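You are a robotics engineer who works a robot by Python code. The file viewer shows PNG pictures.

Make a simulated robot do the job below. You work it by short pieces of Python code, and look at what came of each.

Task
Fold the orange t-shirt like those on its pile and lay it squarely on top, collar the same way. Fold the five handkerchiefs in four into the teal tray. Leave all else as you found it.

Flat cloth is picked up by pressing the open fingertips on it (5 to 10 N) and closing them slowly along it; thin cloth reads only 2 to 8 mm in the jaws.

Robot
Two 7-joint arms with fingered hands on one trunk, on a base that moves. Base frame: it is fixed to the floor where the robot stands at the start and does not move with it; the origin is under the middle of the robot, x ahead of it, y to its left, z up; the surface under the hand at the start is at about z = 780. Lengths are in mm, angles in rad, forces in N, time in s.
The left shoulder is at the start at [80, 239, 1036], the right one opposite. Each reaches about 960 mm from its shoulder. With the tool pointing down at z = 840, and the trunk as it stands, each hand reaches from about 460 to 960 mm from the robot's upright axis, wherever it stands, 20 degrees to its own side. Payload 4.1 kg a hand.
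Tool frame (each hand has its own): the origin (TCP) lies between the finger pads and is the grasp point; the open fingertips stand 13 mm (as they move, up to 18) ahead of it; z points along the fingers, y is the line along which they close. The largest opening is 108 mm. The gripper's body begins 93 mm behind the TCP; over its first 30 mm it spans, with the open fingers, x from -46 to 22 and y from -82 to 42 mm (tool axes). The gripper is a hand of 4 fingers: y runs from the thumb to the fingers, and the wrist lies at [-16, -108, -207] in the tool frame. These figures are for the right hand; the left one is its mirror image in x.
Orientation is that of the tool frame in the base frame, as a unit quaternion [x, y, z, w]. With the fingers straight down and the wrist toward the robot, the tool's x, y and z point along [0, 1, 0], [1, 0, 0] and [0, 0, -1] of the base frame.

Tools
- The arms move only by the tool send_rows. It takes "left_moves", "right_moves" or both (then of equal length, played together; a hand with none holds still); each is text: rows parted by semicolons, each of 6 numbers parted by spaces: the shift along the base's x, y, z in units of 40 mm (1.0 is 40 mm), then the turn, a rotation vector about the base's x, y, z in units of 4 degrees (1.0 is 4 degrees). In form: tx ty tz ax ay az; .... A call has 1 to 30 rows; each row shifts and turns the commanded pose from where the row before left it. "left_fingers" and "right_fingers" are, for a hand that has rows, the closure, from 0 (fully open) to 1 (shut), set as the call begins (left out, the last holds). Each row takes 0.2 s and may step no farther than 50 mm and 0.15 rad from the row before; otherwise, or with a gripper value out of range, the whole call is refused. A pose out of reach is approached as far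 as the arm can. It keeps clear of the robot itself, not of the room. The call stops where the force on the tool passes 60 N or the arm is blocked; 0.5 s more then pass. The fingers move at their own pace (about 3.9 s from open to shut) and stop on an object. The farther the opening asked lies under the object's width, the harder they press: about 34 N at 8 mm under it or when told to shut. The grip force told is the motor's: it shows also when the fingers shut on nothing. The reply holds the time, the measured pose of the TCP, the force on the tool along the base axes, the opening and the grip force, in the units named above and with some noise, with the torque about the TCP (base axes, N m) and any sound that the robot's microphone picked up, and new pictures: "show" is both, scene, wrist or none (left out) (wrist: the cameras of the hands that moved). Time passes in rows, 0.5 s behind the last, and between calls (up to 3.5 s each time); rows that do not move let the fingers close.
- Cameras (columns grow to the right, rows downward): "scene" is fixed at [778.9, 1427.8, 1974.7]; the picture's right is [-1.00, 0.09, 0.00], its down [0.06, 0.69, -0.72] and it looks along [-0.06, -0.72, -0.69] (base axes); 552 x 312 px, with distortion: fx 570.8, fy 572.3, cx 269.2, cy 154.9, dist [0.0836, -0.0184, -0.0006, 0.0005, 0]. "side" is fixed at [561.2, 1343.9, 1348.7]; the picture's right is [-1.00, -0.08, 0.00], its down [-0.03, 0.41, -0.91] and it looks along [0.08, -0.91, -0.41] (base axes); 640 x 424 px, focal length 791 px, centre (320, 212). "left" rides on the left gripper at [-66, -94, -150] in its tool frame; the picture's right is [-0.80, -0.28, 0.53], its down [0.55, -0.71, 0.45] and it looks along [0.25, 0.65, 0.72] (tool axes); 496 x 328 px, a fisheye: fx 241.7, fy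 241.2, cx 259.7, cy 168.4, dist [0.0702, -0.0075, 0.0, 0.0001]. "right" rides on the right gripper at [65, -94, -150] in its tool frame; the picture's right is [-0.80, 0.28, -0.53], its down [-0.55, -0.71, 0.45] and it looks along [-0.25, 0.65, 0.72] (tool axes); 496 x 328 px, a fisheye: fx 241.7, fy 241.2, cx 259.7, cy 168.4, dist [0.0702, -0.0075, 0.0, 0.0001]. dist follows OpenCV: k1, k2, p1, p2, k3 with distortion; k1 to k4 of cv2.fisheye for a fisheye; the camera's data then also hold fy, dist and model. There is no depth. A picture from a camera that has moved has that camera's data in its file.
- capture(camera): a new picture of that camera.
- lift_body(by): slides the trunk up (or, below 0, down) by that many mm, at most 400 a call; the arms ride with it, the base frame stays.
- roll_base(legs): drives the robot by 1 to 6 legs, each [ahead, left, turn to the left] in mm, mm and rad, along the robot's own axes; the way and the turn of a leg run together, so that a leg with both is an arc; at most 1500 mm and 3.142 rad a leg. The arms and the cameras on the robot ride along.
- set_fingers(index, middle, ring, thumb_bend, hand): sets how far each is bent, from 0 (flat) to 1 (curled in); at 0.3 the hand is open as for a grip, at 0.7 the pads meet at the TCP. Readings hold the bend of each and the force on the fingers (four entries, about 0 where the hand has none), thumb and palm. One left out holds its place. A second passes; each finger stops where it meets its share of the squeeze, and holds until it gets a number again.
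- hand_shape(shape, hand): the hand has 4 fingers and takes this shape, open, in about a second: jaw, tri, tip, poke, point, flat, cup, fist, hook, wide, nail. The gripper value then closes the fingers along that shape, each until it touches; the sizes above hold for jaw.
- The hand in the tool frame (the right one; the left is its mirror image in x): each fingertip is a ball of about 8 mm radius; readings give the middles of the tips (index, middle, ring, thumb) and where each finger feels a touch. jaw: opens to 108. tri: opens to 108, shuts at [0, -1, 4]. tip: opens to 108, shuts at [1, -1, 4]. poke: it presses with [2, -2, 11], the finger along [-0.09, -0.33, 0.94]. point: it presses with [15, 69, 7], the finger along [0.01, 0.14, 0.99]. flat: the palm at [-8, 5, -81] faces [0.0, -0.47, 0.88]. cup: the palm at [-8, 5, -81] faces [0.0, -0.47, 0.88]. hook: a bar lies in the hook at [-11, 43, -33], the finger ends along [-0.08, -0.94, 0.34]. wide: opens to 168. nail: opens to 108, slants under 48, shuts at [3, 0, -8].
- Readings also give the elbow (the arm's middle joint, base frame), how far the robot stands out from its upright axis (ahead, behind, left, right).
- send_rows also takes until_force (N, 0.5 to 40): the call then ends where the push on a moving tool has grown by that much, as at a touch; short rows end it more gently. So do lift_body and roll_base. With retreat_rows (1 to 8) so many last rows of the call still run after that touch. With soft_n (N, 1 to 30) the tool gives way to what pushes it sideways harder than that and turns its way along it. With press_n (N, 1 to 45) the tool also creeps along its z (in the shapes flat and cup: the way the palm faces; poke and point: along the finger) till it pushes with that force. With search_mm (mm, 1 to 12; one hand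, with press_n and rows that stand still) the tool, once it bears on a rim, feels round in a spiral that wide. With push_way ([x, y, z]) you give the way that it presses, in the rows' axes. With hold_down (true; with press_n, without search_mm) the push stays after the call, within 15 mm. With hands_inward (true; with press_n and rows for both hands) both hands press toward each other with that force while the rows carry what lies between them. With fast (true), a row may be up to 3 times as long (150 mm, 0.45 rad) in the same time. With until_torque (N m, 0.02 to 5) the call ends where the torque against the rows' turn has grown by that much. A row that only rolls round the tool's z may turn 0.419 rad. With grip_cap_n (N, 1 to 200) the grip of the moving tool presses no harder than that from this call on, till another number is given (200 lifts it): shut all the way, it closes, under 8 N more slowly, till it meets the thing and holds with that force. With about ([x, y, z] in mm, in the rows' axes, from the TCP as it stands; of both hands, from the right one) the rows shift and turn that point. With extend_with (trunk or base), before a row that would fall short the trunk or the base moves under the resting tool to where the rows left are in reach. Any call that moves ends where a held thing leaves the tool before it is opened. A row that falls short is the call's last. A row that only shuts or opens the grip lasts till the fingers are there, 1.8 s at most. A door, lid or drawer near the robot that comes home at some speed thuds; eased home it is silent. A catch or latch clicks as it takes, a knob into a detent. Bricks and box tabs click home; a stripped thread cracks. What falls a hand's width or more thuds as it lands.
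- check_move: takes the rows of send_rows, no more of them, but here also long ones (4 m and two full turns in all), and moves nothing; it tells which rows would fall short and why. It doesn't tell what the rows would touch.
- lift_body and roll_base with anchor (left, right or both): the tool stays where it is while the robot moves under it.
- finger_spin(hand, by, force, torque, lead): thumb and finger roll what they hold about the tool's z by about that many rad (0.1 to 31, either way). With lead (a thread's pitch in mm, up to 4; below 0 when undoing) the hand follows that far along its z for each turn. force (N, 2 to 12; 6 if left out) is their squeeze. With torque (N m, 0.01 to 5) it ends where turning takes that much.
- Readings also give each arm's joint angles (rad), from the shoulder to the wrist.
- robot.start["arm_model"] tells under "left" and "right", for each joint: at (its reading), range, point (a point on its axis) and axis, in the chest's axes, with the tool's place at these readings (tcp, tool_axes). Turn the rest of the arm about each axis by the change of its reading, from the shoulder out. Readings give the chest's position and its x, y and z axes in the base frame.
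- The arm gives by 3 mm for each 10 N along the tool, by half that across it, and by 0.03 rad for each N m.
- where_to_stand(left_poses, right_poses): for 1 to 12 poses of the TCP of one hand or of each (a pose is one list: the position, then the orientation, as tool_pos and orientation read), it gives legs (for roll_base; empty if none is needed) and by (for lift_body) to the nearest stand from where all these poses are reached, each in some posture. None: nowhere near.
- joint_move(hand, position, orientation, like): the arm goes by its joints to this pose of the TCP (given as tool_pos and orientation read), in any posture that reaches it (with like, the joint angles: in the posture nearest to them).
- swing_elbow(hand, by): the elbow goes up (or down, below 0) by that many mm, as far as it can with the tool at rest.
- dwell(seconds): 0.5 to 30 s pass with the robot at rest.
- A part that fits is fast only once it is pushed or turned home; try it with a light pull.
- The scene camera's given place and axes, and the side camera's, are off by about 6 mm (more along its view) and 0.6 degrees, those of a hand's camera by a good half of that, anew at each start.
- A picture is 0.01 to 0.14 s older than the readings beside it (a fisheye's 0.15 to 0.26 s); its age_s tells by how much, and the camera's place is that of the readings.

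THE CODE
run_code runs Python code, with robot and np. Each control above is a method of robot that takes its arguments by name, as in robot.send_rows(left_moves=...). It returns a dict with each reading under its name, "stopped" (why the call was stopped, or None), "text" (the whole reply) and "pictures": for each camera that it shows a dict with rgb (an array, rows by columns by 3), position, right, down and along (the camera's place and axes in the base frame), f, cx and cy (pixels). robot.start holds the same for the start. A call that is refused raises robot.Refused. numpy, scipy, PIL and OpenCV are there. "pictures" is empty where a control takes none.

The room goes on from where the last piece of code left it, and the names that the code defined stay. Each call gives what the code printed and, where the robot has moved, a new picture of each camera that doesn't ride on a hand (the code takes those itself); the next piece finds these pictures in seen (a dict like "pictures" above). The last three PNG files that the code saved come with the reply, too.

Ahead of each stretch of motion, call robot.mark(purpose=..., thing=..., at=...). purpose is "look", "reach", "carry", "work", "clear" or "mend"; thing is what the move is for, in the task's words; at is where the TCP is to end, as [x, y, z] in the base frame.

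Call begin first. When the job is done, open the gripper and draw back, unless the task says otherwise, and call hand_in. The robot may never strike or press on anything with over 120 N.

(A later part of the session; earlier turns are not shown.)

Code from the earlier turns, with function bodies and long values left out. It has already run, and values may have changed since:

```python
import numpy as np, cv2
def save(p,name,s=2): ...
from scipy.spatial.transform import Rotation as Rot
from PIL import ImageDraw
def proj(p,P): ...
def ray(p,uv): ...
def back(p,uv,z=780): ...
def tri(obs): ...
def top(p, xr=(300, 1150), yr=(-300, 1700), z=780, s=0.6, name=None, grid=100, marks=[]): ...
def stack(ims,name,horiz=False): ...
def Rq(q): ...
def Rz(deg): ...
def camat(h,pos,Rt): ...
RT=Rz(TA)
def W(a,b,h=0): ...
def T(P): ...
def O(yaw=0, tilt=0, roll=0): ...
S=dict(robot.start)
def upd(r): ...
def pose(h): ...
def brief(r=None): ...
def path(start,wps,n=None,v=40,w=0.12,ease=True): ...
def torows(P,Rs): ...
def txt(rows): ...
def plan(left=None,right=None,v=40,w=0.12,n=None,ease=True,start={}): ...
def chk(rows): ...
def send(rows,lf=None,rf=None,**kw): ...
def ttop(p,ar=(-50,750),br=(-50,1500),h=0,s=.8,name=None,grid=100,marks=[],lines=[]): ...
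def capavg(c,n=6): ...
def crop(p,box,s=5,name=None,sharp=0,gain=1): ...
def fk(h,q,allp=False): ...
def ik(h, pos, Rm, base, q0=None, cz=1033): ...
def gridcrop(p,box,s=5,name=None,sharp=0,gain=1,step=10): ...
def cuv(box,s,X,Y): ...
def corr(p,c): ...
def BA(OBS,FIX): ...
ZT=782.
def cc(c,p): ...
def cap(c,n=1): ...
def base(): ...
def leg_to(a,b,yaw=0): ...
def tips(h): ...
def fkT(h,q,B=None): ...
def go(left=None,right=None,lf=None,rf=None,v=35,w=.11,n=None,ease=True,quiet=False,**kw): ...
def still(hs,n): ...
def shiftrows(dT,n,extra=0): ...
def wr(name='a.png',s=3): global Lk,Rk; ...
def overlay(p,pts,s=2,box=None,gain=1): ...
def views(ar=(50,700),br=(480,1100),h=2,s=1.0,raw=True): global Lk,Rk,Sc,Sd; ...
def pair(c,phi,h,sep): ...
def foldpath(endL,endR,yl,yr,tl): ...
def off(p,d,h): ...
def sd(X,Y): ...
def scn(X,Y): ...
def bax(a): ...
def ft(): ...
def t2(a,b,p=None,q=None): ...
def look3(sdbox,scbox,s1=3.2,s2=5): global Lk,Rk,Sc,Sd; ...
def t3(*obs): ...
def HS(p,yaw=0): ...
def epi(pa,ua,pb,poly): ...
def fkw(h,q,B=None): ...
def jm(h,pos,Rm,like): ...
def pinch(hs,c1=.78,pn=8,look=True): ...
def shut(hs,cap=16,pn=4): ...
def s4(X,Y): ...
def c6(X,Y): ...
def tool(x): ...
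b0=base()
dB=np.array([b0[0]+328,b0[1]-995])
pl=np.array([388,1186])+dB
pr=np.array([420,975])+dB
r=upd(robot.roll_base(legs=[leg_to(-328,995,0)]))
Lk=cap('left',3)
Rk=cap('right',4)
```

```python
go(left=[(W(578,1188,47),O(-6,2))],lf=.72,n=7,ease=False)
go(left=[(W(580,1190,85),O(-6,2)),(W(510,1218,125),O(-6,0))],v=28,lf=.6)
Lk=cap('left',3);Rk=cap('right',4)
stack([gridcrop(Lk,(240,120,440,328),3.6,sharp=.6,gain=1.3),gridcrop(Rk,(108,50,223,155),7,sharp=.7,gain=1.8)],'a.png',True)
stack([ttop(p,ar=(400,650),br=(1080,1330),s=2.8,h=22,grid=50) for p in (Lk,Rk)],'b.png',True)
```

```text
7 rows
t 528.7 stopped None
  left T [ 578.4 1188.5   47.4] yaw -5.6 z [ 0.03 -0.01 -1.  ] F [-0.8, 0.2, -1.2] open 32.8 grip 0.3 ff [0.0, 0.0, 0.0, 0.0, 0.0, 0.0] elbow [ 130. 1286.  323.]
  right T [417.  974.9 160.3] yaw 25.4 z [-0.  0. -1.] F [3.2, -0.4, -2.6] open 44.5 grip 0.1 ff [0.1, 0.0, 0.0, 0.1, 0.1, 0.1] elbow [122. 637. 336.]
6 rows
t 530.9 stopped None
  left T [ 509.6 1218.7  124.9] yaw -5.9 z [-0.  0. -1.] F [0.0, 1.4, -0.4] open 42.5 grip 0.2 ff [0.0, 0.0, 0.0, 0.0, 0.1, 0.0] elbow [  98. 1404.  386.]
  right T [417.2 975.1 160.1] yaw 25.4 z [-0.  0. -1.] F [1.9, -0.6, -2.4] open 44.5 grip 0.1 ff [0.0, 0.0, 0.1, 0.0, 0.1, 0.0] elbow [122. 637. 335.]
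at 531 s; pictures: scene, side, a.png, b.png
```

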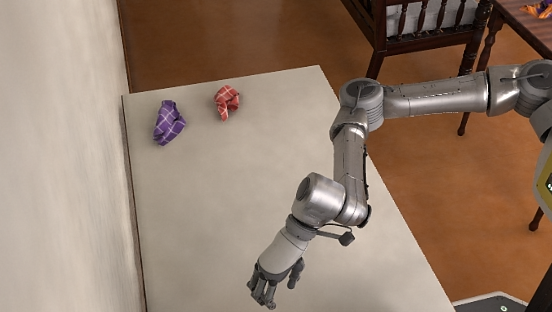

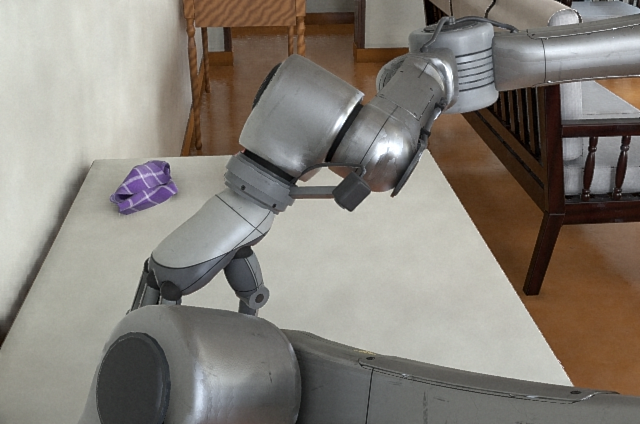

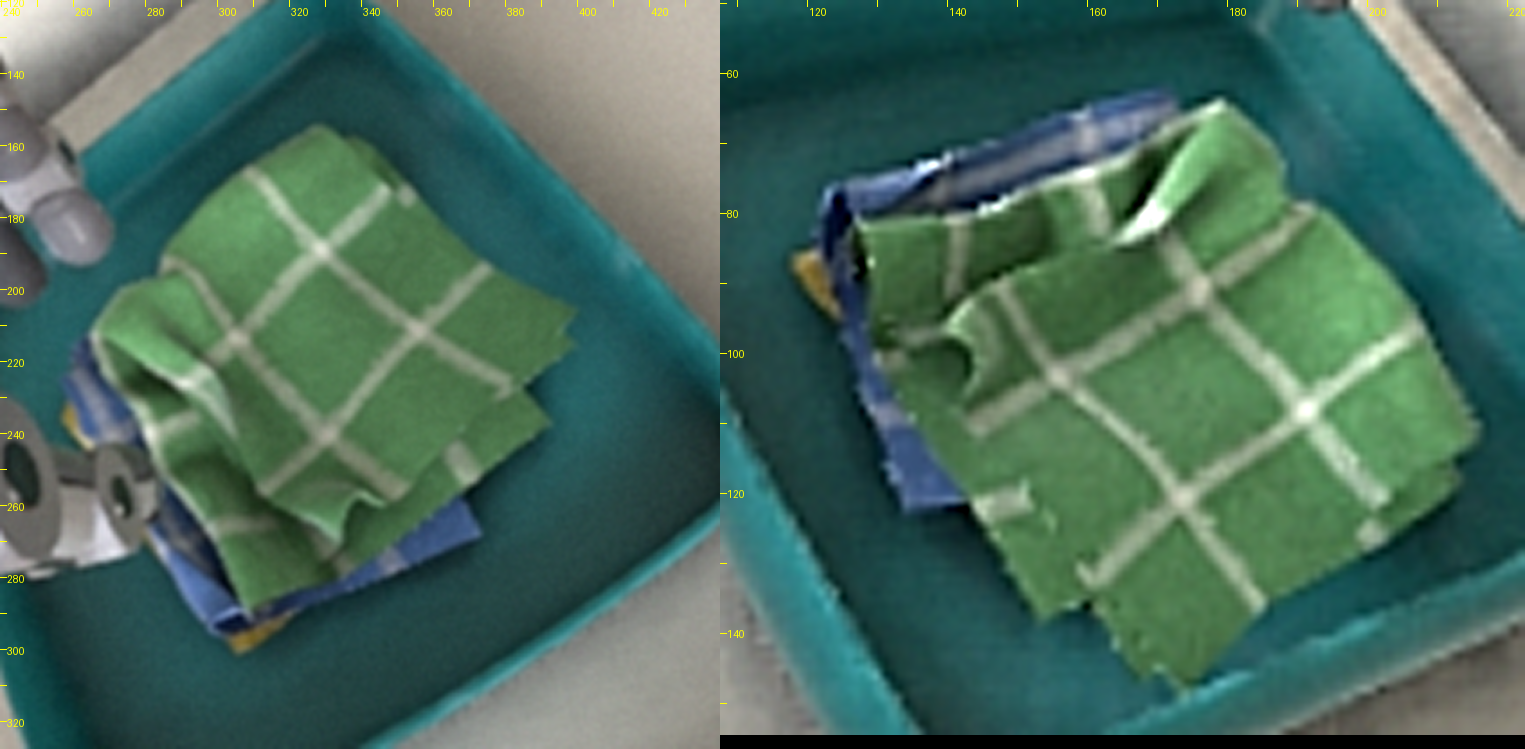

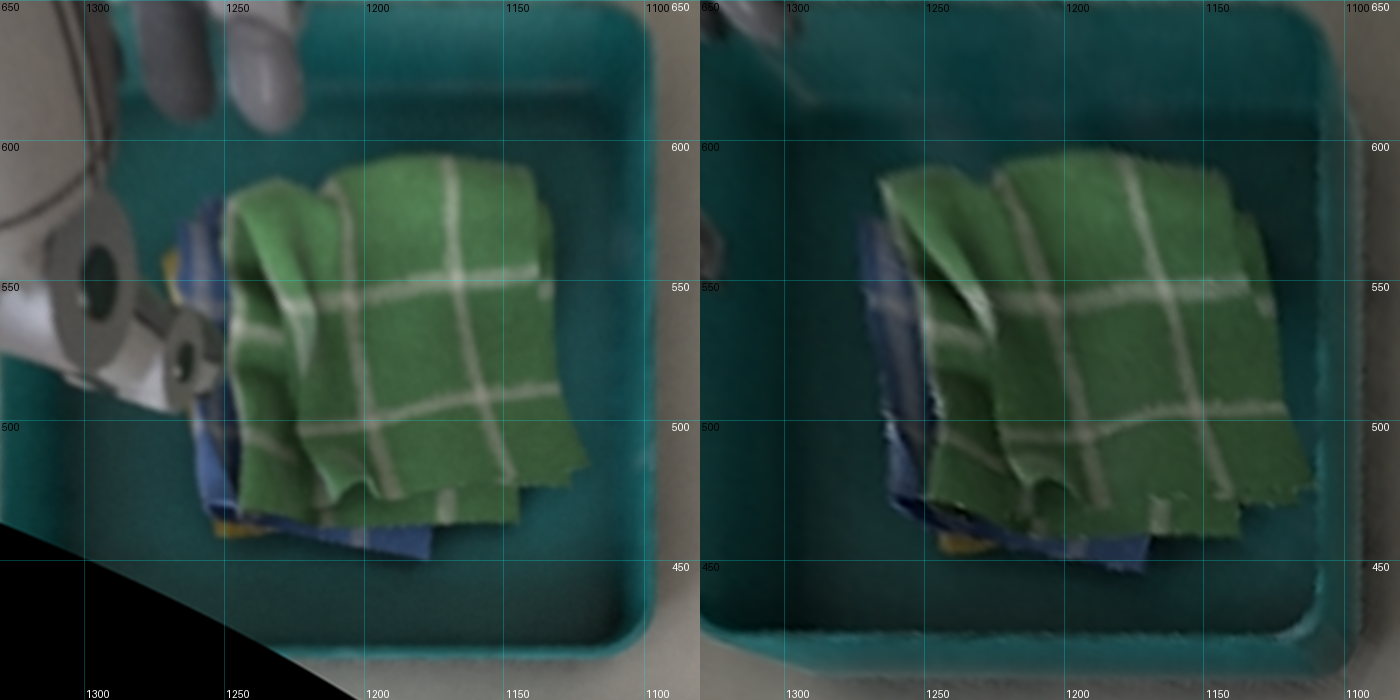

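```python
for n,a,b in [('A',(328,189),(191,108)),('B',(356,211),(173.5,120.5)),('C',(330,240),(156,103)),('D',(305,213),(176,91)),('top c',(398,207),(173,148)),('bot c',(391,237),(154,138)),('bot fold',(307,289),(127.5,81)),('apex',(266,211),(179,64)),('far',(309,167),(207,96)),('loop',(333,269),(140,97))]:
    print(n,t2(a,b))
Sd=cap('side',8);Sc=cap('scene',8)
stack([gridcrop(Sd,(222,138,292,202),10,sharp=.7),gridcrop(Sc,(205,78,250,128),13,sharp=.7)],'c.png',True)
stack([gridcrop(Sd,(100,150,190,222),8,sharp=.7),gridcrop(Sc,(143,92,195,152),11,sharp=.7)],'b.png',True)
```

```text
A ([552.9, 1168.1, 15.8], 1.2)
B ([511.4, 1158.0, 12.3], 1.1)
C ([502.5, 1199.6, 11.8], 0.9)
D ([543.0, 1205.6, 21.7], 1.0)
top c ([488.5, 1118.9, 2.4], 1.1)
bot c ([467.6, 1144.8, 6.3], 0.0)
bot fold ([467.2, 1242.0, 31.2], 0.4)
apex ([556.3, 1235.9, 53.6], 1.3)
far ([580.1, 1169.7, 36.5], 1.3)
loop ([472.3, 1209.3, 27.0], 1.6)
at 531 s; pictures: c.png, b.png
```

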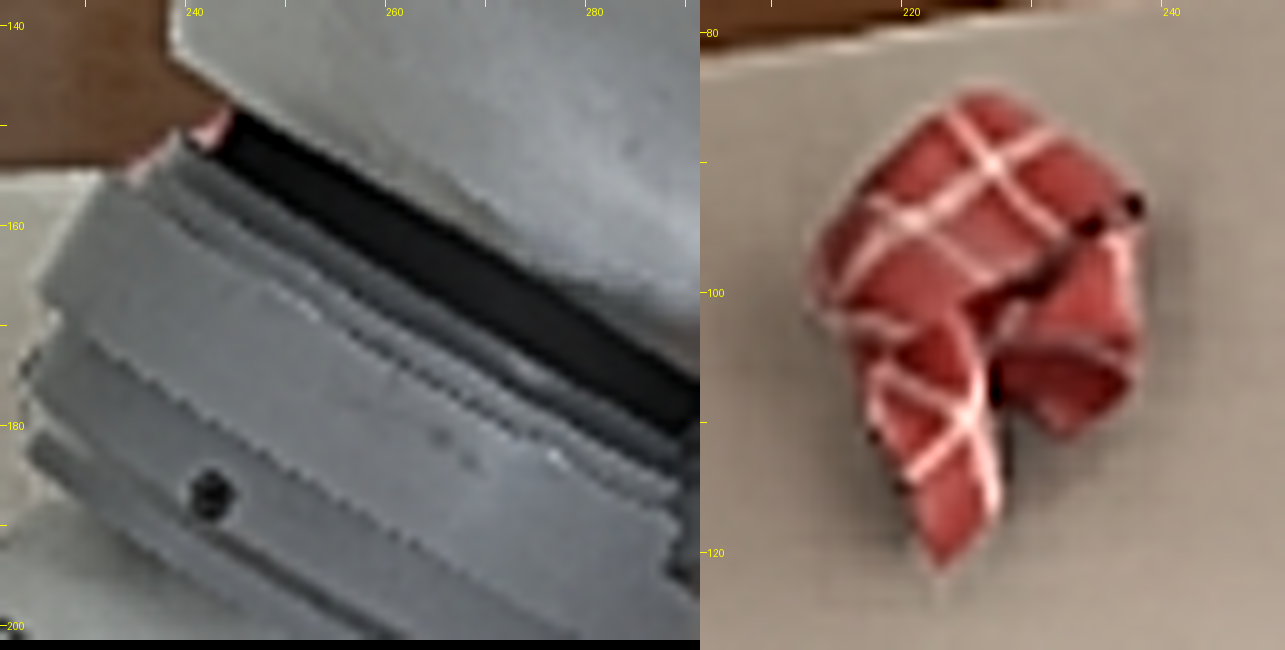

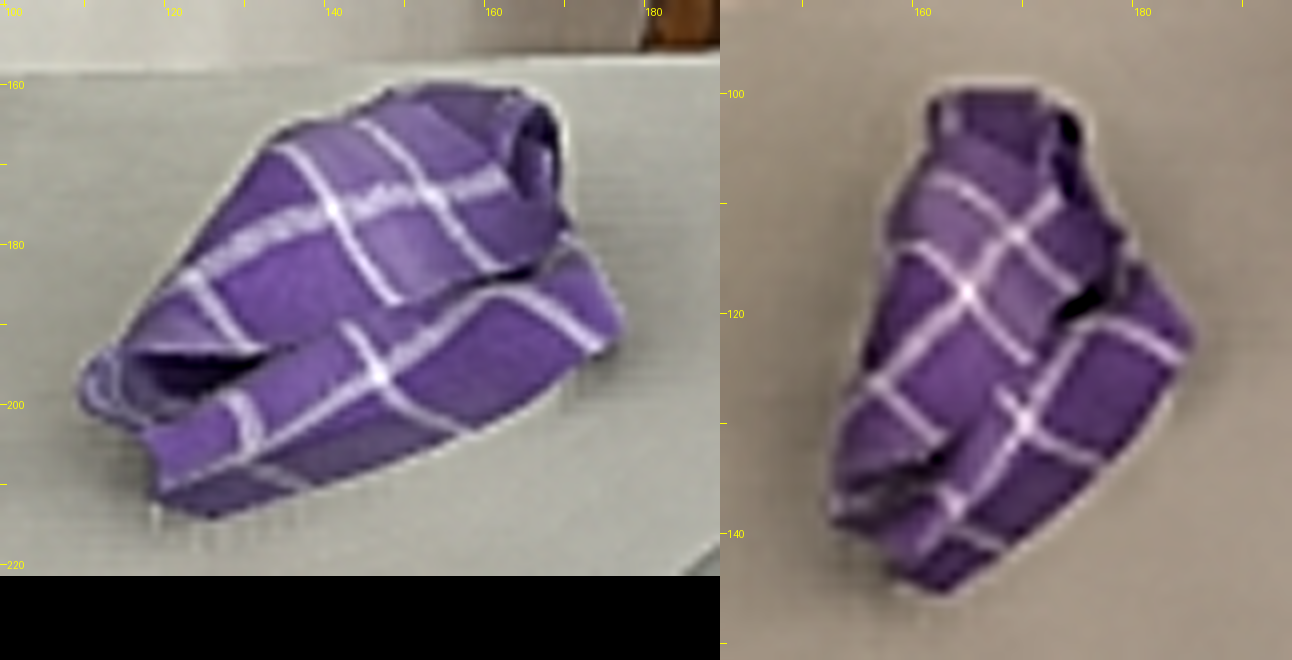

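```python
robot.mark(purpose='reach',thing='red handkerchief',at=W(370,260,120).tolist())
b0=base(); dB=np.array([b0[0]+400,b0[1]-305])
go(left=[(W(470,1100,140),O(-15,0)),(W(360+dB[0],255+dB[1],125),O(-22,0))],right=[(W(340+dB[0],40+dB[1],130),O(15,0))],lf=.72,rf=.72,v=42)
r=upd(robot.roll_base(legs=[leg_to(-400,305,0)])); brief(r); print(base())
Lk=cap('left',4);Rk=cap('right',4);Sd=cap('side',6);Sc=cap('scene',6)
stack([crop(Lk,(0,0,496,328),1.5,gain=1.1),crop(Rk,(0,0,496,328),1.5,gain=1.3)],'a.png',True)
```

```text
8 rows
t 533.8 stopped None
  left T [430.3 939.4 125.5] yaw -22.4 z [ 0.  0. -1.] F [-0.2, 0.3, -1.1] open 30.5 grip 0.1 ff [0.0, 0.0, 0.0, 0.1, 0.0, 0.0] elbow [ 139. 1278.  380.]
  right T [409.4 724.8 130.7] yaw 14.8 z [-0.  0. -1.] F [1.7, 0.2, -1.5] open 29.2 grip 0.0 ff [0.0, 0.1, 0.0, 0.0, 0.0, 0.1] elbow [ 25. 483. 335.]
t 538.0 stopped None
  left T [362.9 256.4 125.2] yaw -22.3 z [ 0.  0. -1.] F [-0.5, 0.7, -1.3] open 30.5 grip 0.0 ff [0.0, 0.0, 0.0, 0.0, 0.0, 0.0] elbow [ 71. 594. 380.]
  right T [342.8  42.3 130.3] yaw 14.9 z [-0.    0.01 -1.  ] F [2.2, -2.0, -1.0] open 29.2 grip 0.0 ff [0.1, 0.1, 0.0, 0.0, 0.0, 0.0] elbow [ -41. -200.  335.]
(np.float64(-397.5751584832517), np.float64(304.5682737203882), np.float64(0.42676141478940544))
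at 538 s; pictures: scene, side, a.png
```

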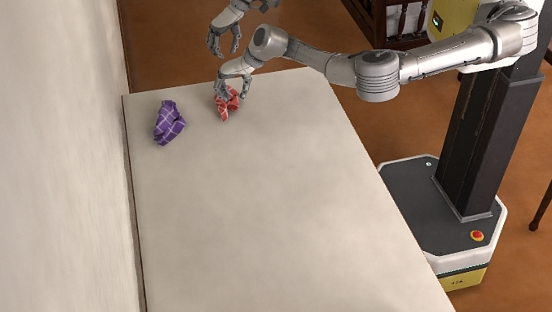

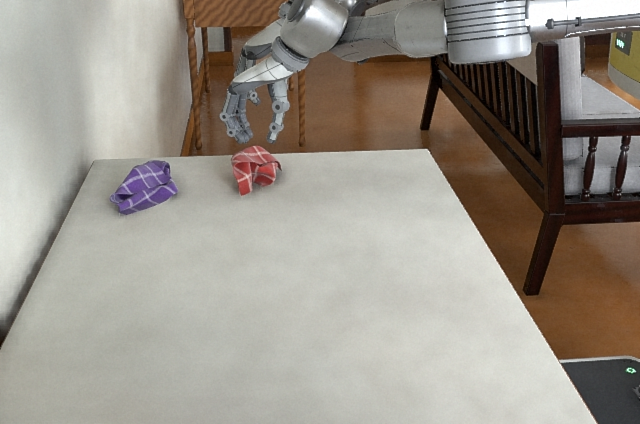

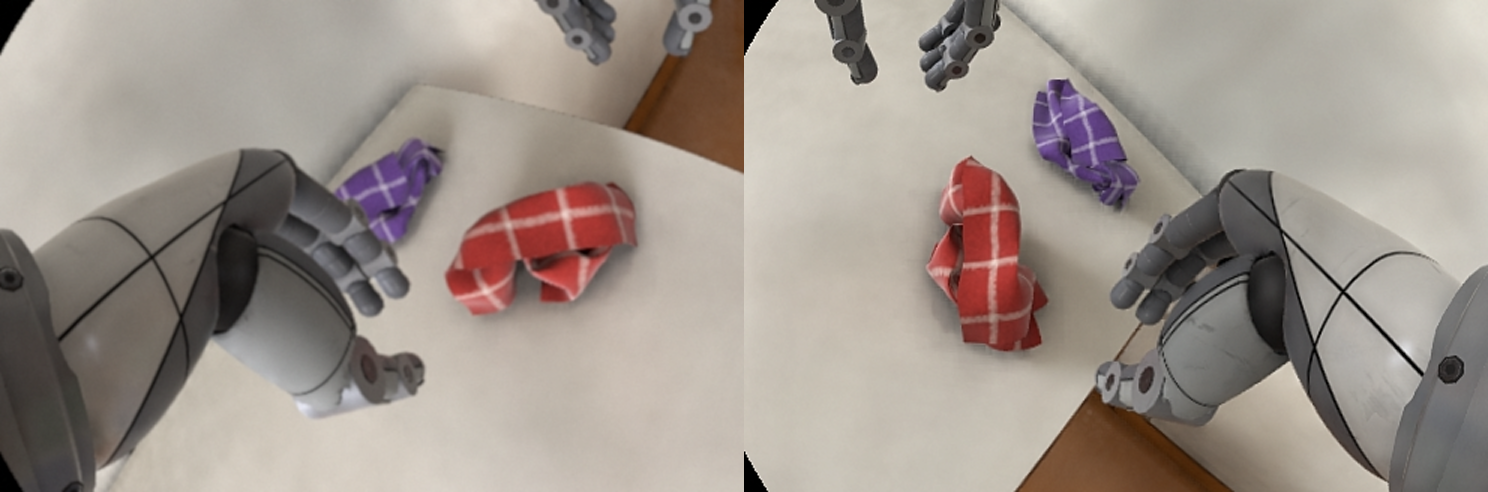

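```python
Lk=cap('left',8);Rk=cap('right',8);Sd=cap('side',10);Sc=cap('scene',8)
stack([gridcrop(Lk,(285,105,435,225),5.6,sharp=.8,gain=1.25),gridcrop(Rk,(110,95,215,245),5.6,sharp=.8,gain=1.5)],'a.png',True)
stack([gridcrop(Sd,(222,138,292,202),10,sharp=.8,gain=1.2),gridcrop(Sc,(205,78,250,128),13,sharp=.7)],'c.png',True)
```

```text
at 538 s; pictures: a.png, c.png
```

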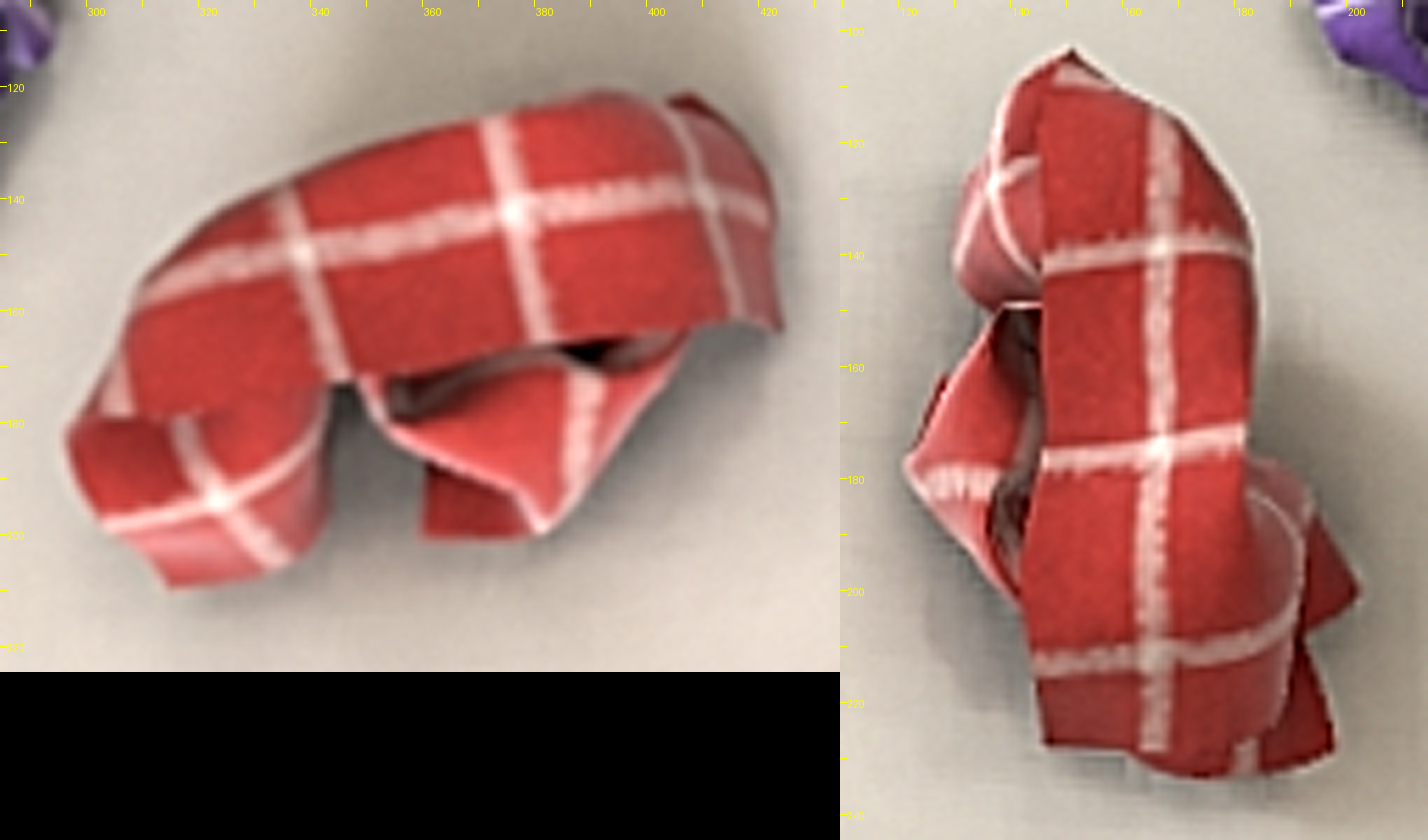

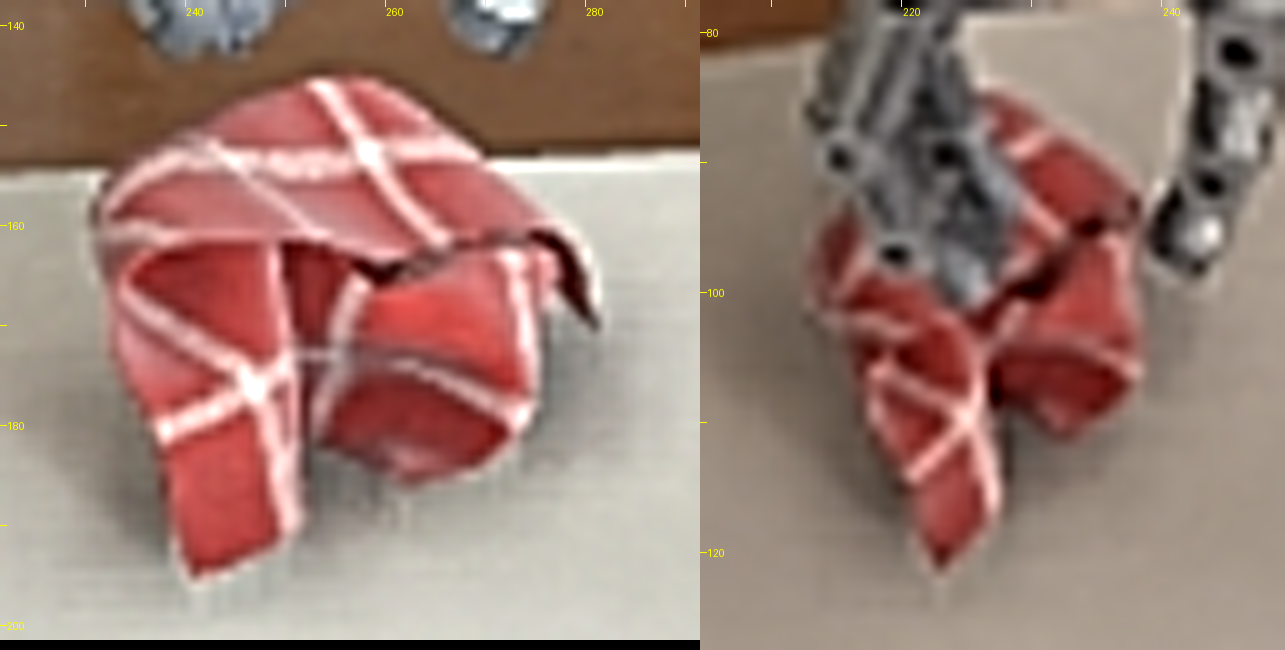

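```python
pts={'C1':[(Lk,(314,209)),(Sd,(241,195)),(Sc,(223,121.3))],
'C1 edge stripe':[(Lk,(302,198.5)),(Sd,(237.5,181)),(Sc,(220.5,114.3))],
'C1 cross':[(Lk,(323,193.5)),(Sd,(247,175.7)),(Sc,(225,109.5)),(Rk,(137,127))],
'C1 other stripe':[(Lk,(335.5,204.5)),(Sd,(250.7,190)),(Sc,(227,117)),(Rk,(130,141.5))],
'bend':[(Lk,(296.5,183)),(Sd,(233.5,166)),(Rk,(151,103.5))],
'C2':[(Lk,(423,163)),(Rk,(146,227.5)),(Sd,(281.5,170.5))],
'C2 edge stripe':[(Lk,(415,161)),(Rk,(144,213.5)),(Sd,(275.5,160.5))],
'C2 cross':[(Lk,(409.5,139)),(Rk,(165.5,211))],
'C2 other stripe':[(Lk,(421,143)),(Rk,(165.5,228))],
'e2':[(Lk,(380,165.5)),(Rk,(145.5,176.5)),(Sd,(266,162))],
'x2':[(Lk,(376,142.5)),(Rk,(166.3,174.5)),(Sd,(258.3,153))],
'e3':[(Lk,(343,172)),(Rk,(145.5,141.5)),(Sd,(253,160.5))],
'x3':[(Lk,(338,149.5)),(Rk,(166.7,138.5)),(Sd,(243.5,153.5))],
'e4':[(Lk,(305,178.5)),(Rk,(150,109)),(Sd,(238,161))],
'C3':[(Lk,(360,200)),(Sd,(262,186)),(Sc,(232.5,111))],
'mid tip':[(Lk,(381,199.5)),(Rk,(121,178)),(Sd,(273.5,179))],
}
for n,o in pts.items(): print(n,t3(*o))
print(T(back(Rk,(202,200),ZT+3)).round(),T(back(Rk,(198,228),ZT+3)).round(),T(back(Rk,(175,233),ZT+3)).round())
```

```text
C1 ([396.9, 223.7, 0.5], [1.5, 0.5, 1.4])
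C1 edge stripe ([402.5, 223.0, 28.8], [1.4, 1.1, 0.3])
C1 cross ([384.4, 204.5, 30.3], [1.2, 0.2, 0.7, 0.7])
C1 other stripe ([378.8, 204.7, 0.5], [1.9, 1.4, 2.3, 1.3])
bend ([407.4, 212.9, 52.9], [0.8, 0.6, 0.6])
C2 ([318.2, 106.9, 1.0], [1.9, 1.3, 0.6])
C2 edge stripe ([324.2, 117.7, 23.8], [1.4, 4.1, 5.4])
C2 cross ([336.8, 103.2, 34.3], [1.0, 1.0])
C2 other stripe ([329.9, 90.9, 14.2], [0.8, 0.8])
e2 ([347.9, 146.0, 34.1], [1.2, 1.2, 0.2])
x2 ([361.6, 130.3, 47.1], [0.9, 1.1, 0.4])
e3 ([371.4, 175.5, 48.2], [1.1, 2.2, 1.2])
x3 ([388.2, 160.3, 57.3], [0.8, 1.8, 1.4])
e4 ([398.4, 204.0, 58.3], [0.8, 1.5, 1.5])
C3 ([357.2, 182.2, 0.1], [0.6, 0.3, 0.8])
mid tip ([334.6, 169.9, 8.0], [0.5, 1.2, 0.8])
[394.  84.   3.] [362.  63.   3.] [337.  79.   3.]
at 538 s; pictures: none, as the robot has not moved
```

```python
Rg=O(-44,0,-27); Pg=W(393.5,215.5,23.5)
sdir=RT@np.array([.69,.72,0])
wp=[(Pg+sdir*48+[0,0,45],Rg),(Pg+sdir*32+[0,0,5],Rg),(Pg,Rg)]
print(chk(plan(left=wp)))
def tips(h,P,Rm,g=24):
    sg=1 if h=='right' else -1
    return [P+Rm@np.array(t) for t in [(9*sg,g,4),(-10*sg,g,4),(-28*sg,g,.5),(-2*sg,-g,3)]]
def drawtips(p,box,s,TT,**kw):
    I=gridcrop(p,box,s,**kw); D=ImageDraw.Draw(I)
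    for t,c in zip(TT,['cyan','blue','gray','yellow']):
        u=proj(p,t); r=np.linalg.norm(proj(p,t+8*p['right'])-u)*s; x=(u[0]-box[0]+.5)*s; y=(u[1]-box[1]+.5)*s
        D.ellipse([x-r,y-r,x+r,y+r],outline=c,width=2)
    return I
TT=tips('left',Pg,Rg); print([T(t).round() for t in TT])
stack([drawtips(Lk,(265,130,385,240),5,TT,sharp=.6),drawtips(Sd,(215,138,292,202),8,TT,sharp=.6),drawtips(Rk,(110,85,200,190),4,TT,gain=1.4)],'a.png',True)
```

```text
left hand would fall short: row 5, 6 (row 5: the arm is stretched; short by 12.0 mm and 0.087 rad; the last pose is in reach with the trunk moved by -100.0 mm; with extend_with the robot looks for a place from which the rows are in reach)
left fingertips at the last pose, as now bent (base frame): [[822.0, 2.0, 806.0], [832.0, 15.0, 796.0], [842.0, 30.0, 793.0], [790.0, 35.0, 802.0]]
[array([404., 192.,  24.]), array([416., 204.,  15.]), array([428., 217.,  10.]), array([377., 232.,  20.])]
at 538 s; pictures: scene, side, a.png
```

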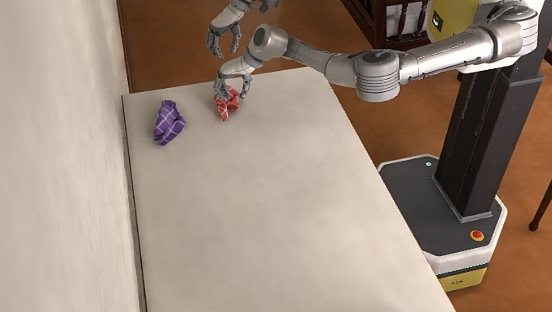

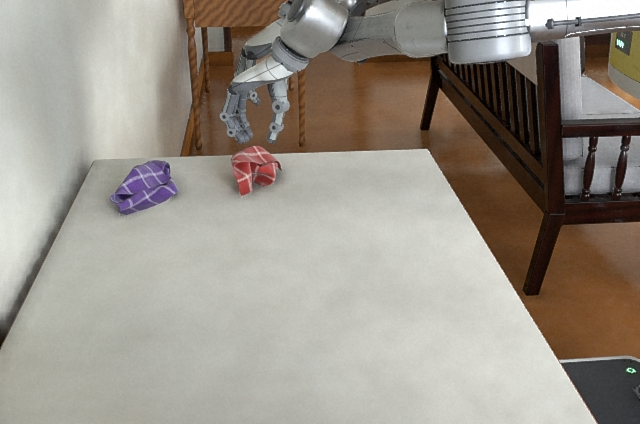

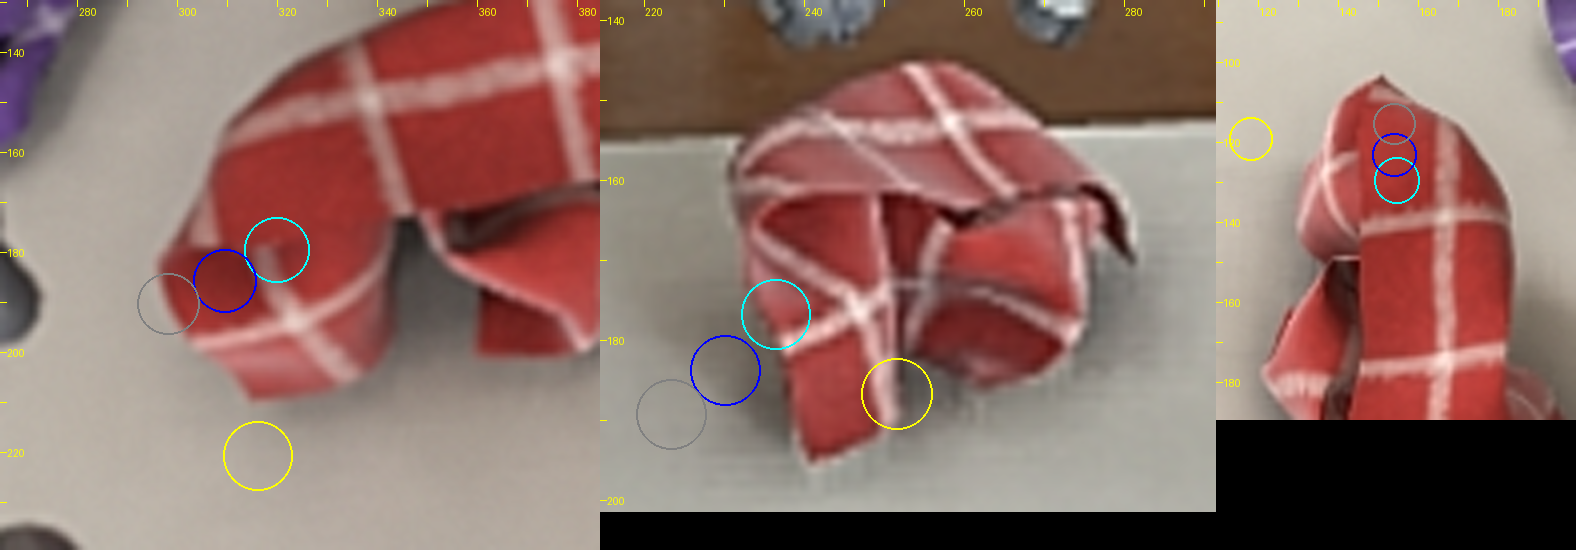

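```python
print(np.round(S['left_joint angles'],2),np.round(S['right_joint angles'],2))
print([j['range'] for j in robot.start['arm_model']['left']['joints']] if 'joints' in robot.start['arm_model']['left'] else robot.start['arm_model']['left'])
print([(k,S[k]) for k in S if 'chest' in k])
for yaw in (-44,-30,-20):
  for roll in (-50,-40):
    Rg=O(yaw,0,roll); Pg=W(393,215,30.5)
    q=Rot.from_matrix(Rg).as_quat()
    w=robot.where_to_stand(left_poses=[list(map(float,np.r_[Pg,q])),list(map(float,np.r_[Pg-Rg[:,2]*50,q]))])
    print(yaw,roll,w['text'][:200])
```

```text
[ 1.48  0.49 -1.5   1.44  0.98 -0.95  1.09] [ 1.04  1.06 -1.06  1.76  0.99 -1.02  0.76]
{'at': [0.47089, 1.10444, 0.01815, 2.31064, 1.05558, -1.77256, 0.76829], 'range': [[-1.15192, 2.96706], [-0.40143, 2.56563], [-2.56563, 2.56563], [0.03491, 2.51327], [-2.86234, 2.86234], [-2.00713, 2.00713], [-3.00197, 3.00197]], 'point': [[65.8, 164.6, 0.7], [75.7, 237.5, 3.1], [112.0, 337.6, -40.0], [224.6, 567.2, -126.4], [297.1, 512.9, -63.6], [431.6, 407.1, 95.7], [465.0, 407.1, 52.0]], 'axis': [[0.0012, -0.955, -0.2965], [0.8894, -0.1345, 0.4368], [-0.3161, -0.8713, 0.3754], [0.3462, -0.4743, -0.8094], [-0.4392, 0.6804, -0.5866], [-0.5508, -0.7198, -0.4225], [-0.6074, -0.0016, 0.7944]], 'slides': [False, False, False, False, False, False, False], 'tcp': [541.3, 391.2, -110.5], 'tool_axes': [[-0.0017, 1.0, 0.0006], [1.0, 0.0017, 0.007], [0.007, 0.0007, -1.0]]}
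[('chest position', [19.6, -20.2, 1163.1]), ('chest axes', [[0.9844, 0.1757, -0.0052], [-0.1757, 0.9844, 0.0017], [0.0054, -0.0007, 1.0]])]
-44 -50 legs: [[225.0, 0.0, 0.0]]
by: -100.0
-44 -40 legs: [[225.0, 0.0, 0.0]]
by: 0.0
-30 -50 legs: [[150.0, 0.0, 0.0]]
by: -100.0
-30 -40 legs: [[150.0, -75.0, 0.0]]
by: 0.0
-20 -50 legs: [[150.0, 0.0, 0.0]]
by: 0.0
-20 -40 legs: [[150.0, 0.0, 0.0]]
by: 0.0
at 538 s; pictures: scene, side
```

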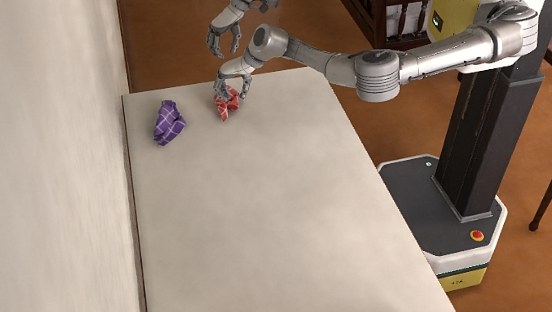

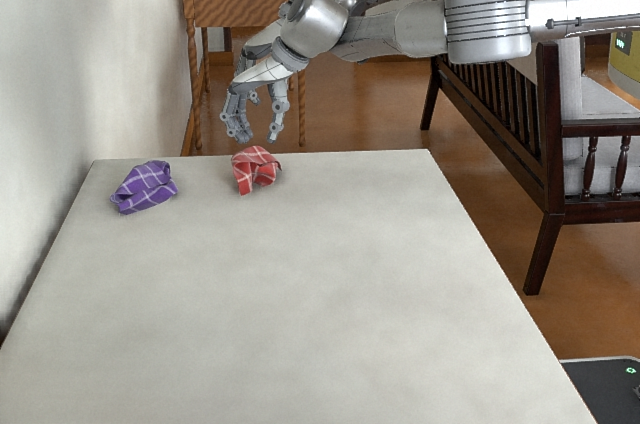

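```python
for B in [(-330,305,0),(-330,230,0),(-330,305,-12)]:
 for cz in (1163,1083):
  for yaw,tilt,roll in [(-44,0,-50),(-30,0,-50),(-30,15,-50),(-25,15,-50),(-44,20,-50),(-30,0,-40)]:
    Rg=O(yaw,tilt,roll); Pg=W(393,215,30.5)
    e,q=ik('left',Pg,Rg,B,cz=cz); e2,q2=ik('left',Pg-Rg[:,2]*50,Rg,B,q0=q,cz=cz)
    print(B,cz,(yaw,tilt,roll),round(e,1),round(e2,1),q.round(2),q2[3].round(2))
```

```text
(-330, 305, 0) 1163 (-44, 0, -50) 1.3 8.2 [ 1.21  0.06 -0.39  0.37  1.59 -1.21 -0.37] 0.36
(-330, 305, 0) 1163 (-30, 0, -50) 0.0 0.0 [ 1.04  0.36 -0.94  1.05  1.78 -0.72  0.2 ] 1.04
(-330, 305, 0) 1163 (-30, 15, -50) 0.0 0.0 [ 0.88  0.32 -0.74  1.14  1.7  -0.66 -0.06] 1.18
(-330, 305, 0) 1163 (-25, 15, -50) 0.0 0.0 [ 1.22  0.5  -1.73  1.22  1.    0.27  1.32] 1.28
(-330, 305, 0) 1163 (-44, 20, -50) 0.0 0.0 [ 1.02  0.15 -0.42  0.65  1.83 -1.09 -0.61] 0.62
(-330, 305, 0) 1163 (-30, 0, -40) 0.0 0.0 [ 1.1   0.41 -1.1   1.18  1.57 -0.65  0.42] 1.19
(-330, 305, 0) 1083 (-44, 0, -50) 0.0 0.0 [ 1.17  0.26 -0.69  0.84  1.79 -1.14 -0.03] 0.62
(-330, 305, 0) 1083 (-30, 0, -50) 0.0 0.0 [ 1.08  0.43 -0.89  1.23  1.66 -0.78  0.42] 1.19
(-330, 305, 0) 1083 (-30, 15, -50) 0.0 0.0 [ 0.98  0.45 -0.85  1.33  1.67 -0.59  0.21] 1.34
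(-330, 305, 0) 1083 (-25, 15, -50) 0.0 0.0 [ 1.01  0.53 -1.02  1.43  1.52 -0.4   0.49] 1.46
(-330, 305, 0) 1083 (-44, 20, -50) 0.0 0.0 [ 1.    0.27 -0.52  0.99  1.83 -1.02 -0.32] 0.94
(-330, 305, 0) 1083 (-30, 0, -40) 0.0 0.0 [ 1.17  0.49 -1.08  1.32  1.54 -0.71  0.58] 1.3
(-330, 230, 0) 1163 (-44, 0, -50) 0.0 4.1 [ 1.1   0.26 -0.6   0.63  1.8  -1.22 -0.29] 0.36
(-330, 230, 0) 1163 (-30, 0, -50) 0.0 0.0 [ 0.96  0.46 -0.83  1.13  1.77 -0.83  0.14] 1.08
(-330, 230, 0) 1163 (-30, 15, -50) 0.0 0.0 [ 1.27  0.59 -1.93  1.14  0.83  0.55  1.55] 1.15
(-330, 230, 0) 1163 (-25, 15, -50) 0.0 0.0 [ 1.22  0.63 -1.81  1.27  0.92  0.38  1.41] 1.3
(-330, 230, 0) 1163 (-44, 20, -50) 0.0 0.0 [ 1.25  0.39 -2.13  0.66  0.73  1.04  1.71] 0.57
(-330, 230, 0) 1163 (-30, 0, -40) 0.0 0.0 [ 1.05  0.55 -1.08  1.26  1.68 -0.67  0.31] 1.25
(-330, 230, 0) 1083 (-44, 0, -50) 0.0 0.0 [ 1.1   0.39 -0.66  0.93  1.84 -1.2  -0.05] 0.72
(-330, 230, 0) 1083 (-30, 0, -50) 0.0 0.0 [ 1.03  0.56 -0.85  1.29  1.75 -0.84  0.33] 1.23
(-330, 230, 0) 1083 (-30, 15, -50) 0.0 0.0 [ 0.94  0.59 -0.82  1.37  1.84 -0.64  0.08] 1.36
(-330, 230, 0) 1083 (-25, 15, -50) 0.0 0.0 [ 0.92  0.63 -0.89  1.47  1.67 -0.51  0.29] 1.48
(-330, 230, 0) 1083 (-44, 20, -50) 0.0 0.0 [ 0.94  0.38 -0.47  1.04  1.87 -1.1  -0.34] 0.96
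(-330, 230, 0) 1083 (-30, 0, -40) 0.0 0.0 [ 1.11  0.62 -1.03  1.39  1.62 -0.76  0.47] 1.35
(-330, 305, -12) 1163 (-44, 0, -50) 0.0 0.0 [ 0.94  0.55 -0.77  1.05  1.9  -0.96 -0.04] 0.96
(-330, 305, -12) 1163 (-30, 0, -50) 0.0 0.0 [ 0.9   0.69 -0.97  1.37  1.73 -0.58  0.39] 1.35
(-330, 305, -12) 1163 (-30, 15, -50) 0.0 0.0 [ 1.12  0.79 -1.68  1.39  0.97  0.29  1.29] 1.42
(-330, 305, -12) 1163 (-25, 15, -50) 0.0 0.0 [ 0.95  0.8  -1.38  1.49  1.07  0.06  1.06] 1.54
(-330, 305, -12) 1163 (-44, 20, -50) 0.0 0.0 [ 1.21  0.67 -1.94  1.06  0.74  0.75  1.54] 1.04
(-330, 305, -12) 1163 (-30, 0, -40) 0.0 0.0 [ 1.01  0.75 -1.19  1.47  1.48 -0.49  0.67] 1.48
(-330, 305, -12) 1083 (-44, 0, -50) 0.0 0.0 [ 0.99  0.64 -0.76  1.23  1.88 -0.98  0.15] 1.13
(-330, 305, -12) 1083 (-30, 0, -50) 0.0 0.0 [ 0.98  0.79 -0.97  1.51  1.67 -0.61  0.59] 1.47
(-330, 305, -12) 1083 (-30, 15, -50) 0.0 0.0 [ 1.23  0.9  -1.66  1.56  1.03  0.2   1.31] 1.56
(-330, 305, -12) 1083 (-25, 15, -50) 0.0 0.0 [ 0.98  0.88 -1.24  1.64  1.09 -0.11  1.08] 1.69
(-330, 305, -12) 1083 (-44, 20, -50) 0.0 0.0 [ 1.33  0.79 -1.93  1.26  0.74  0.67  1.59] 1.22
(-330, 305, -12) 1083 (-30, 0, -40) 0.0 0.0 [ 1.1   0.84 -1.18  1.58  1.48 -0.56  0.79] 1.57
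at 538 s; pictures: none, as the robot has not moved
```

```python
robot.mark(purpose='reach',thing='red handkerchief',at=W(394,215,31).tolist())
r=upd(robot.roll_base(legs=[leg_to(-332,305,0)])); print(base())
Rg=O(-31,0,-48); Pg=W(394.5,215.5,30.5); sdir=RT@np.array([.55,.835,0])
go(left=[(Pg+sdir*52+[0,0,50],O(-29,0,-30)),(Pg+sdir*32+[0,0,5],Rg)],right=[(W(400,60,125),O(12,0))],v=25,w=.09)
Lk=cap('left',4);Rk=cap('right',4);Sd=cap('side',6);Sc=cap('scene',4)
TT=tips('left',Pg,Rg)
stack([drawtips(Lk,(200,100,400,300),3.4,TT,sharp=.6,gain=1.2),drawtips(Rk,(40,70,220,270),3.4,TT,gain=1.4)],'a.png',True)
stack([drawtips(Sd,(195,118,292,212),7,TT,sharp=.6),drawtips(Sc,(190,70,250,135),10,TT,sharp=.6)],'c.png',True)
```

```text
(np.float64(-332.1047575516933), np.float64(307.28794316004496), np.float64(-0.031604821315251996))
11 rows
t 542.4 stopped None
  left T [412.5 242.4  34.7] yaw -30.8 z [-0.38 -0.64 -0.67] F [1.1, 2.3, -0.2] open 30.5 grip 0.0 ff [0.1, 0.0, 0.0, 0.1, 0.0, 0.1] elbow [107. 602. 245.]
  right T [399.5  60.7 124.4] yaw 12.0 z [ 0.  0. -1.] F [1.5, 0.3, 0.3] open 29.2 grip 0.1 ff [0.0, 0.0, 0.0, 0.0, 0.1, 0.0] elbow [  27. -194.  325.]
at 542 s; pictures: scene, side, a.png, c.png
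```

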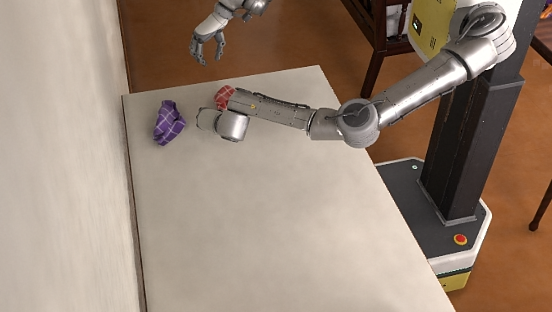

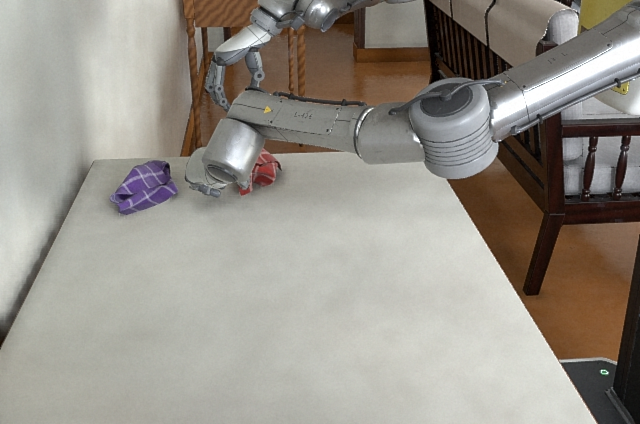

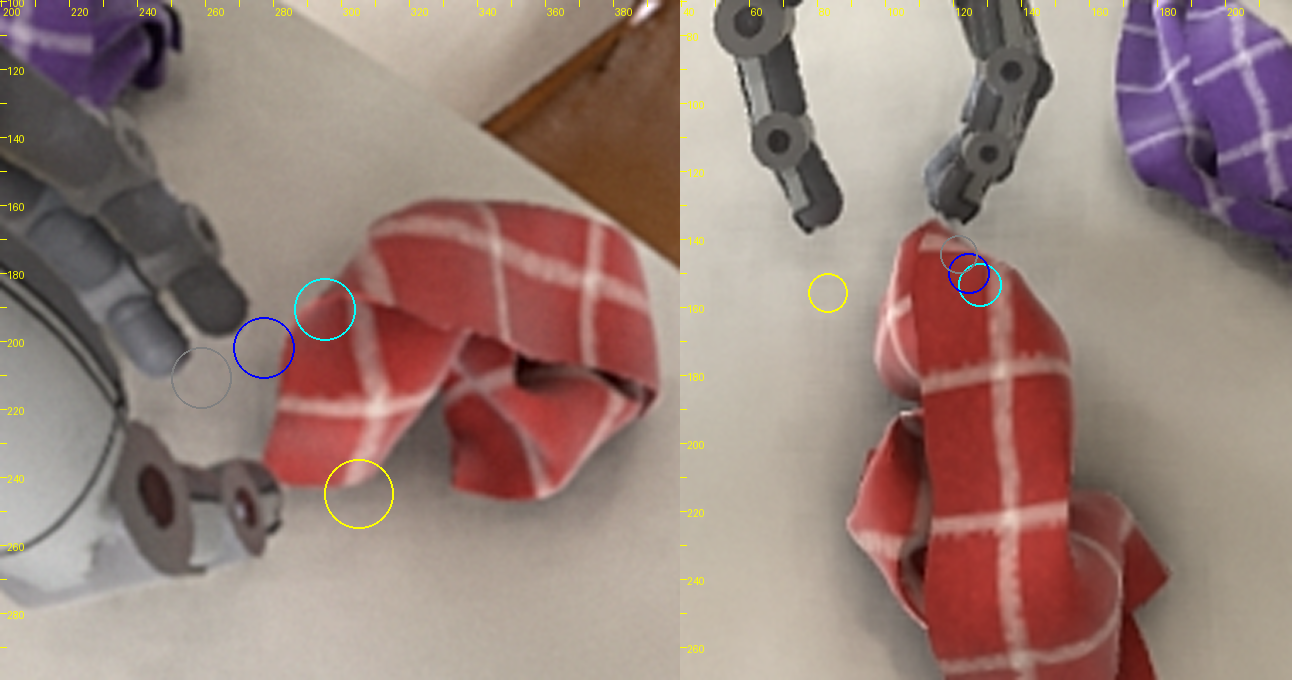

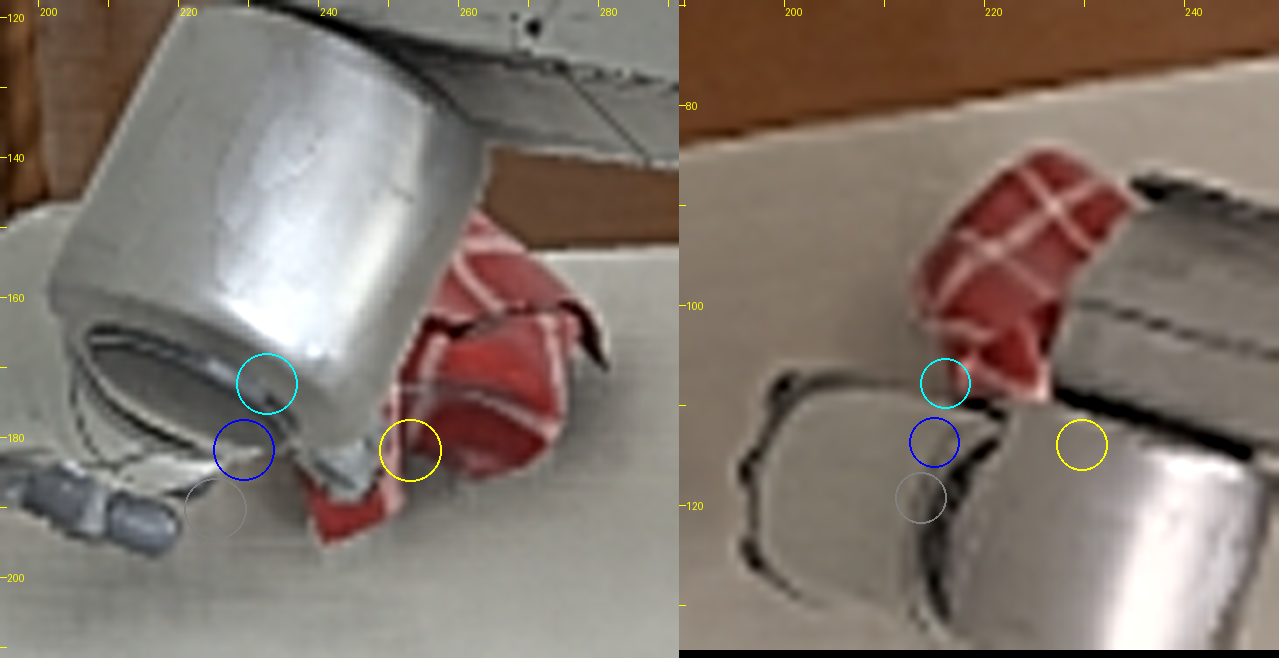

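```python
Pg=W(393,213.5,30)
go(left=[(Pg,Rg)],n=4)
r=send(still(['left'],5),lf=1,grip_cap_n=16); brief(r); ft()
Lk=cap('left',4);Rk=cap('right',4)
stack([gridcrop(Lk,(200,100,400,300),3.4,sharp=.6,gain=1.2),gridcrop(Rk,(40,70,220,270),3.4,gain=1.4)],'a.png',True)
```

```text
4 rows
t 543.7 stopped None
  left T [393.4 213.5  30.3] yaw -31.4 z [-0.39 -0.63 -0.67] F [0.6, 2.4, 0.6] open 30.5 grip 0.0 ff [0.1, 0.1, 0.0, 0.0, 0.0, 0.0] elbow [107. 599. 245.]
  right T [399.8  59.9 125.2] yaw 12.0 z [ 0.  0. -1.] F [1.2, -0.4, -0.2] open 29.2 grip 0.1 ff [0.0, 0.1, 0.0, 0.1, 0.1, 0.0] elbow [  27. -194.  325.]
t 547.2 stopped None
  left T [393.5 213.6  30.3] yaw -31.4 z [-0.39 -0.63 -0.67] F [0.5, 2.4, 0.4] open 0.0 grip 16.3 ff [0.0, 0.0, 0.1, 0.0, 0.1, 0.0] elbow [107. 599. 245.]
  right T [399.8  59.8 125.2] yaw 12.0 z [ 0.  0. -1.] F [1.3, -0.3, 0.2] open 29.2 grip 0.1 ff [0.1, 0.1, 0.0, 0.0, 0.0, 0.1] elbow [  27. -194.  325.]
['left_fingertips: [[-8.4, 1.3, 3.8], [9.9, 0.7, 3.2], [28.0, 0.0, 0.1], [-0.5, -9.1, 3.8]]', 'right_fingertips: [[8.0, 23.5, 3.6], [-9.9, 24.2, 4.1], [-27.7, 23.2, 0.5], [-1.3, -23.3, 2.4]]']
at 547 s; pictures: scene, side, a.png
```

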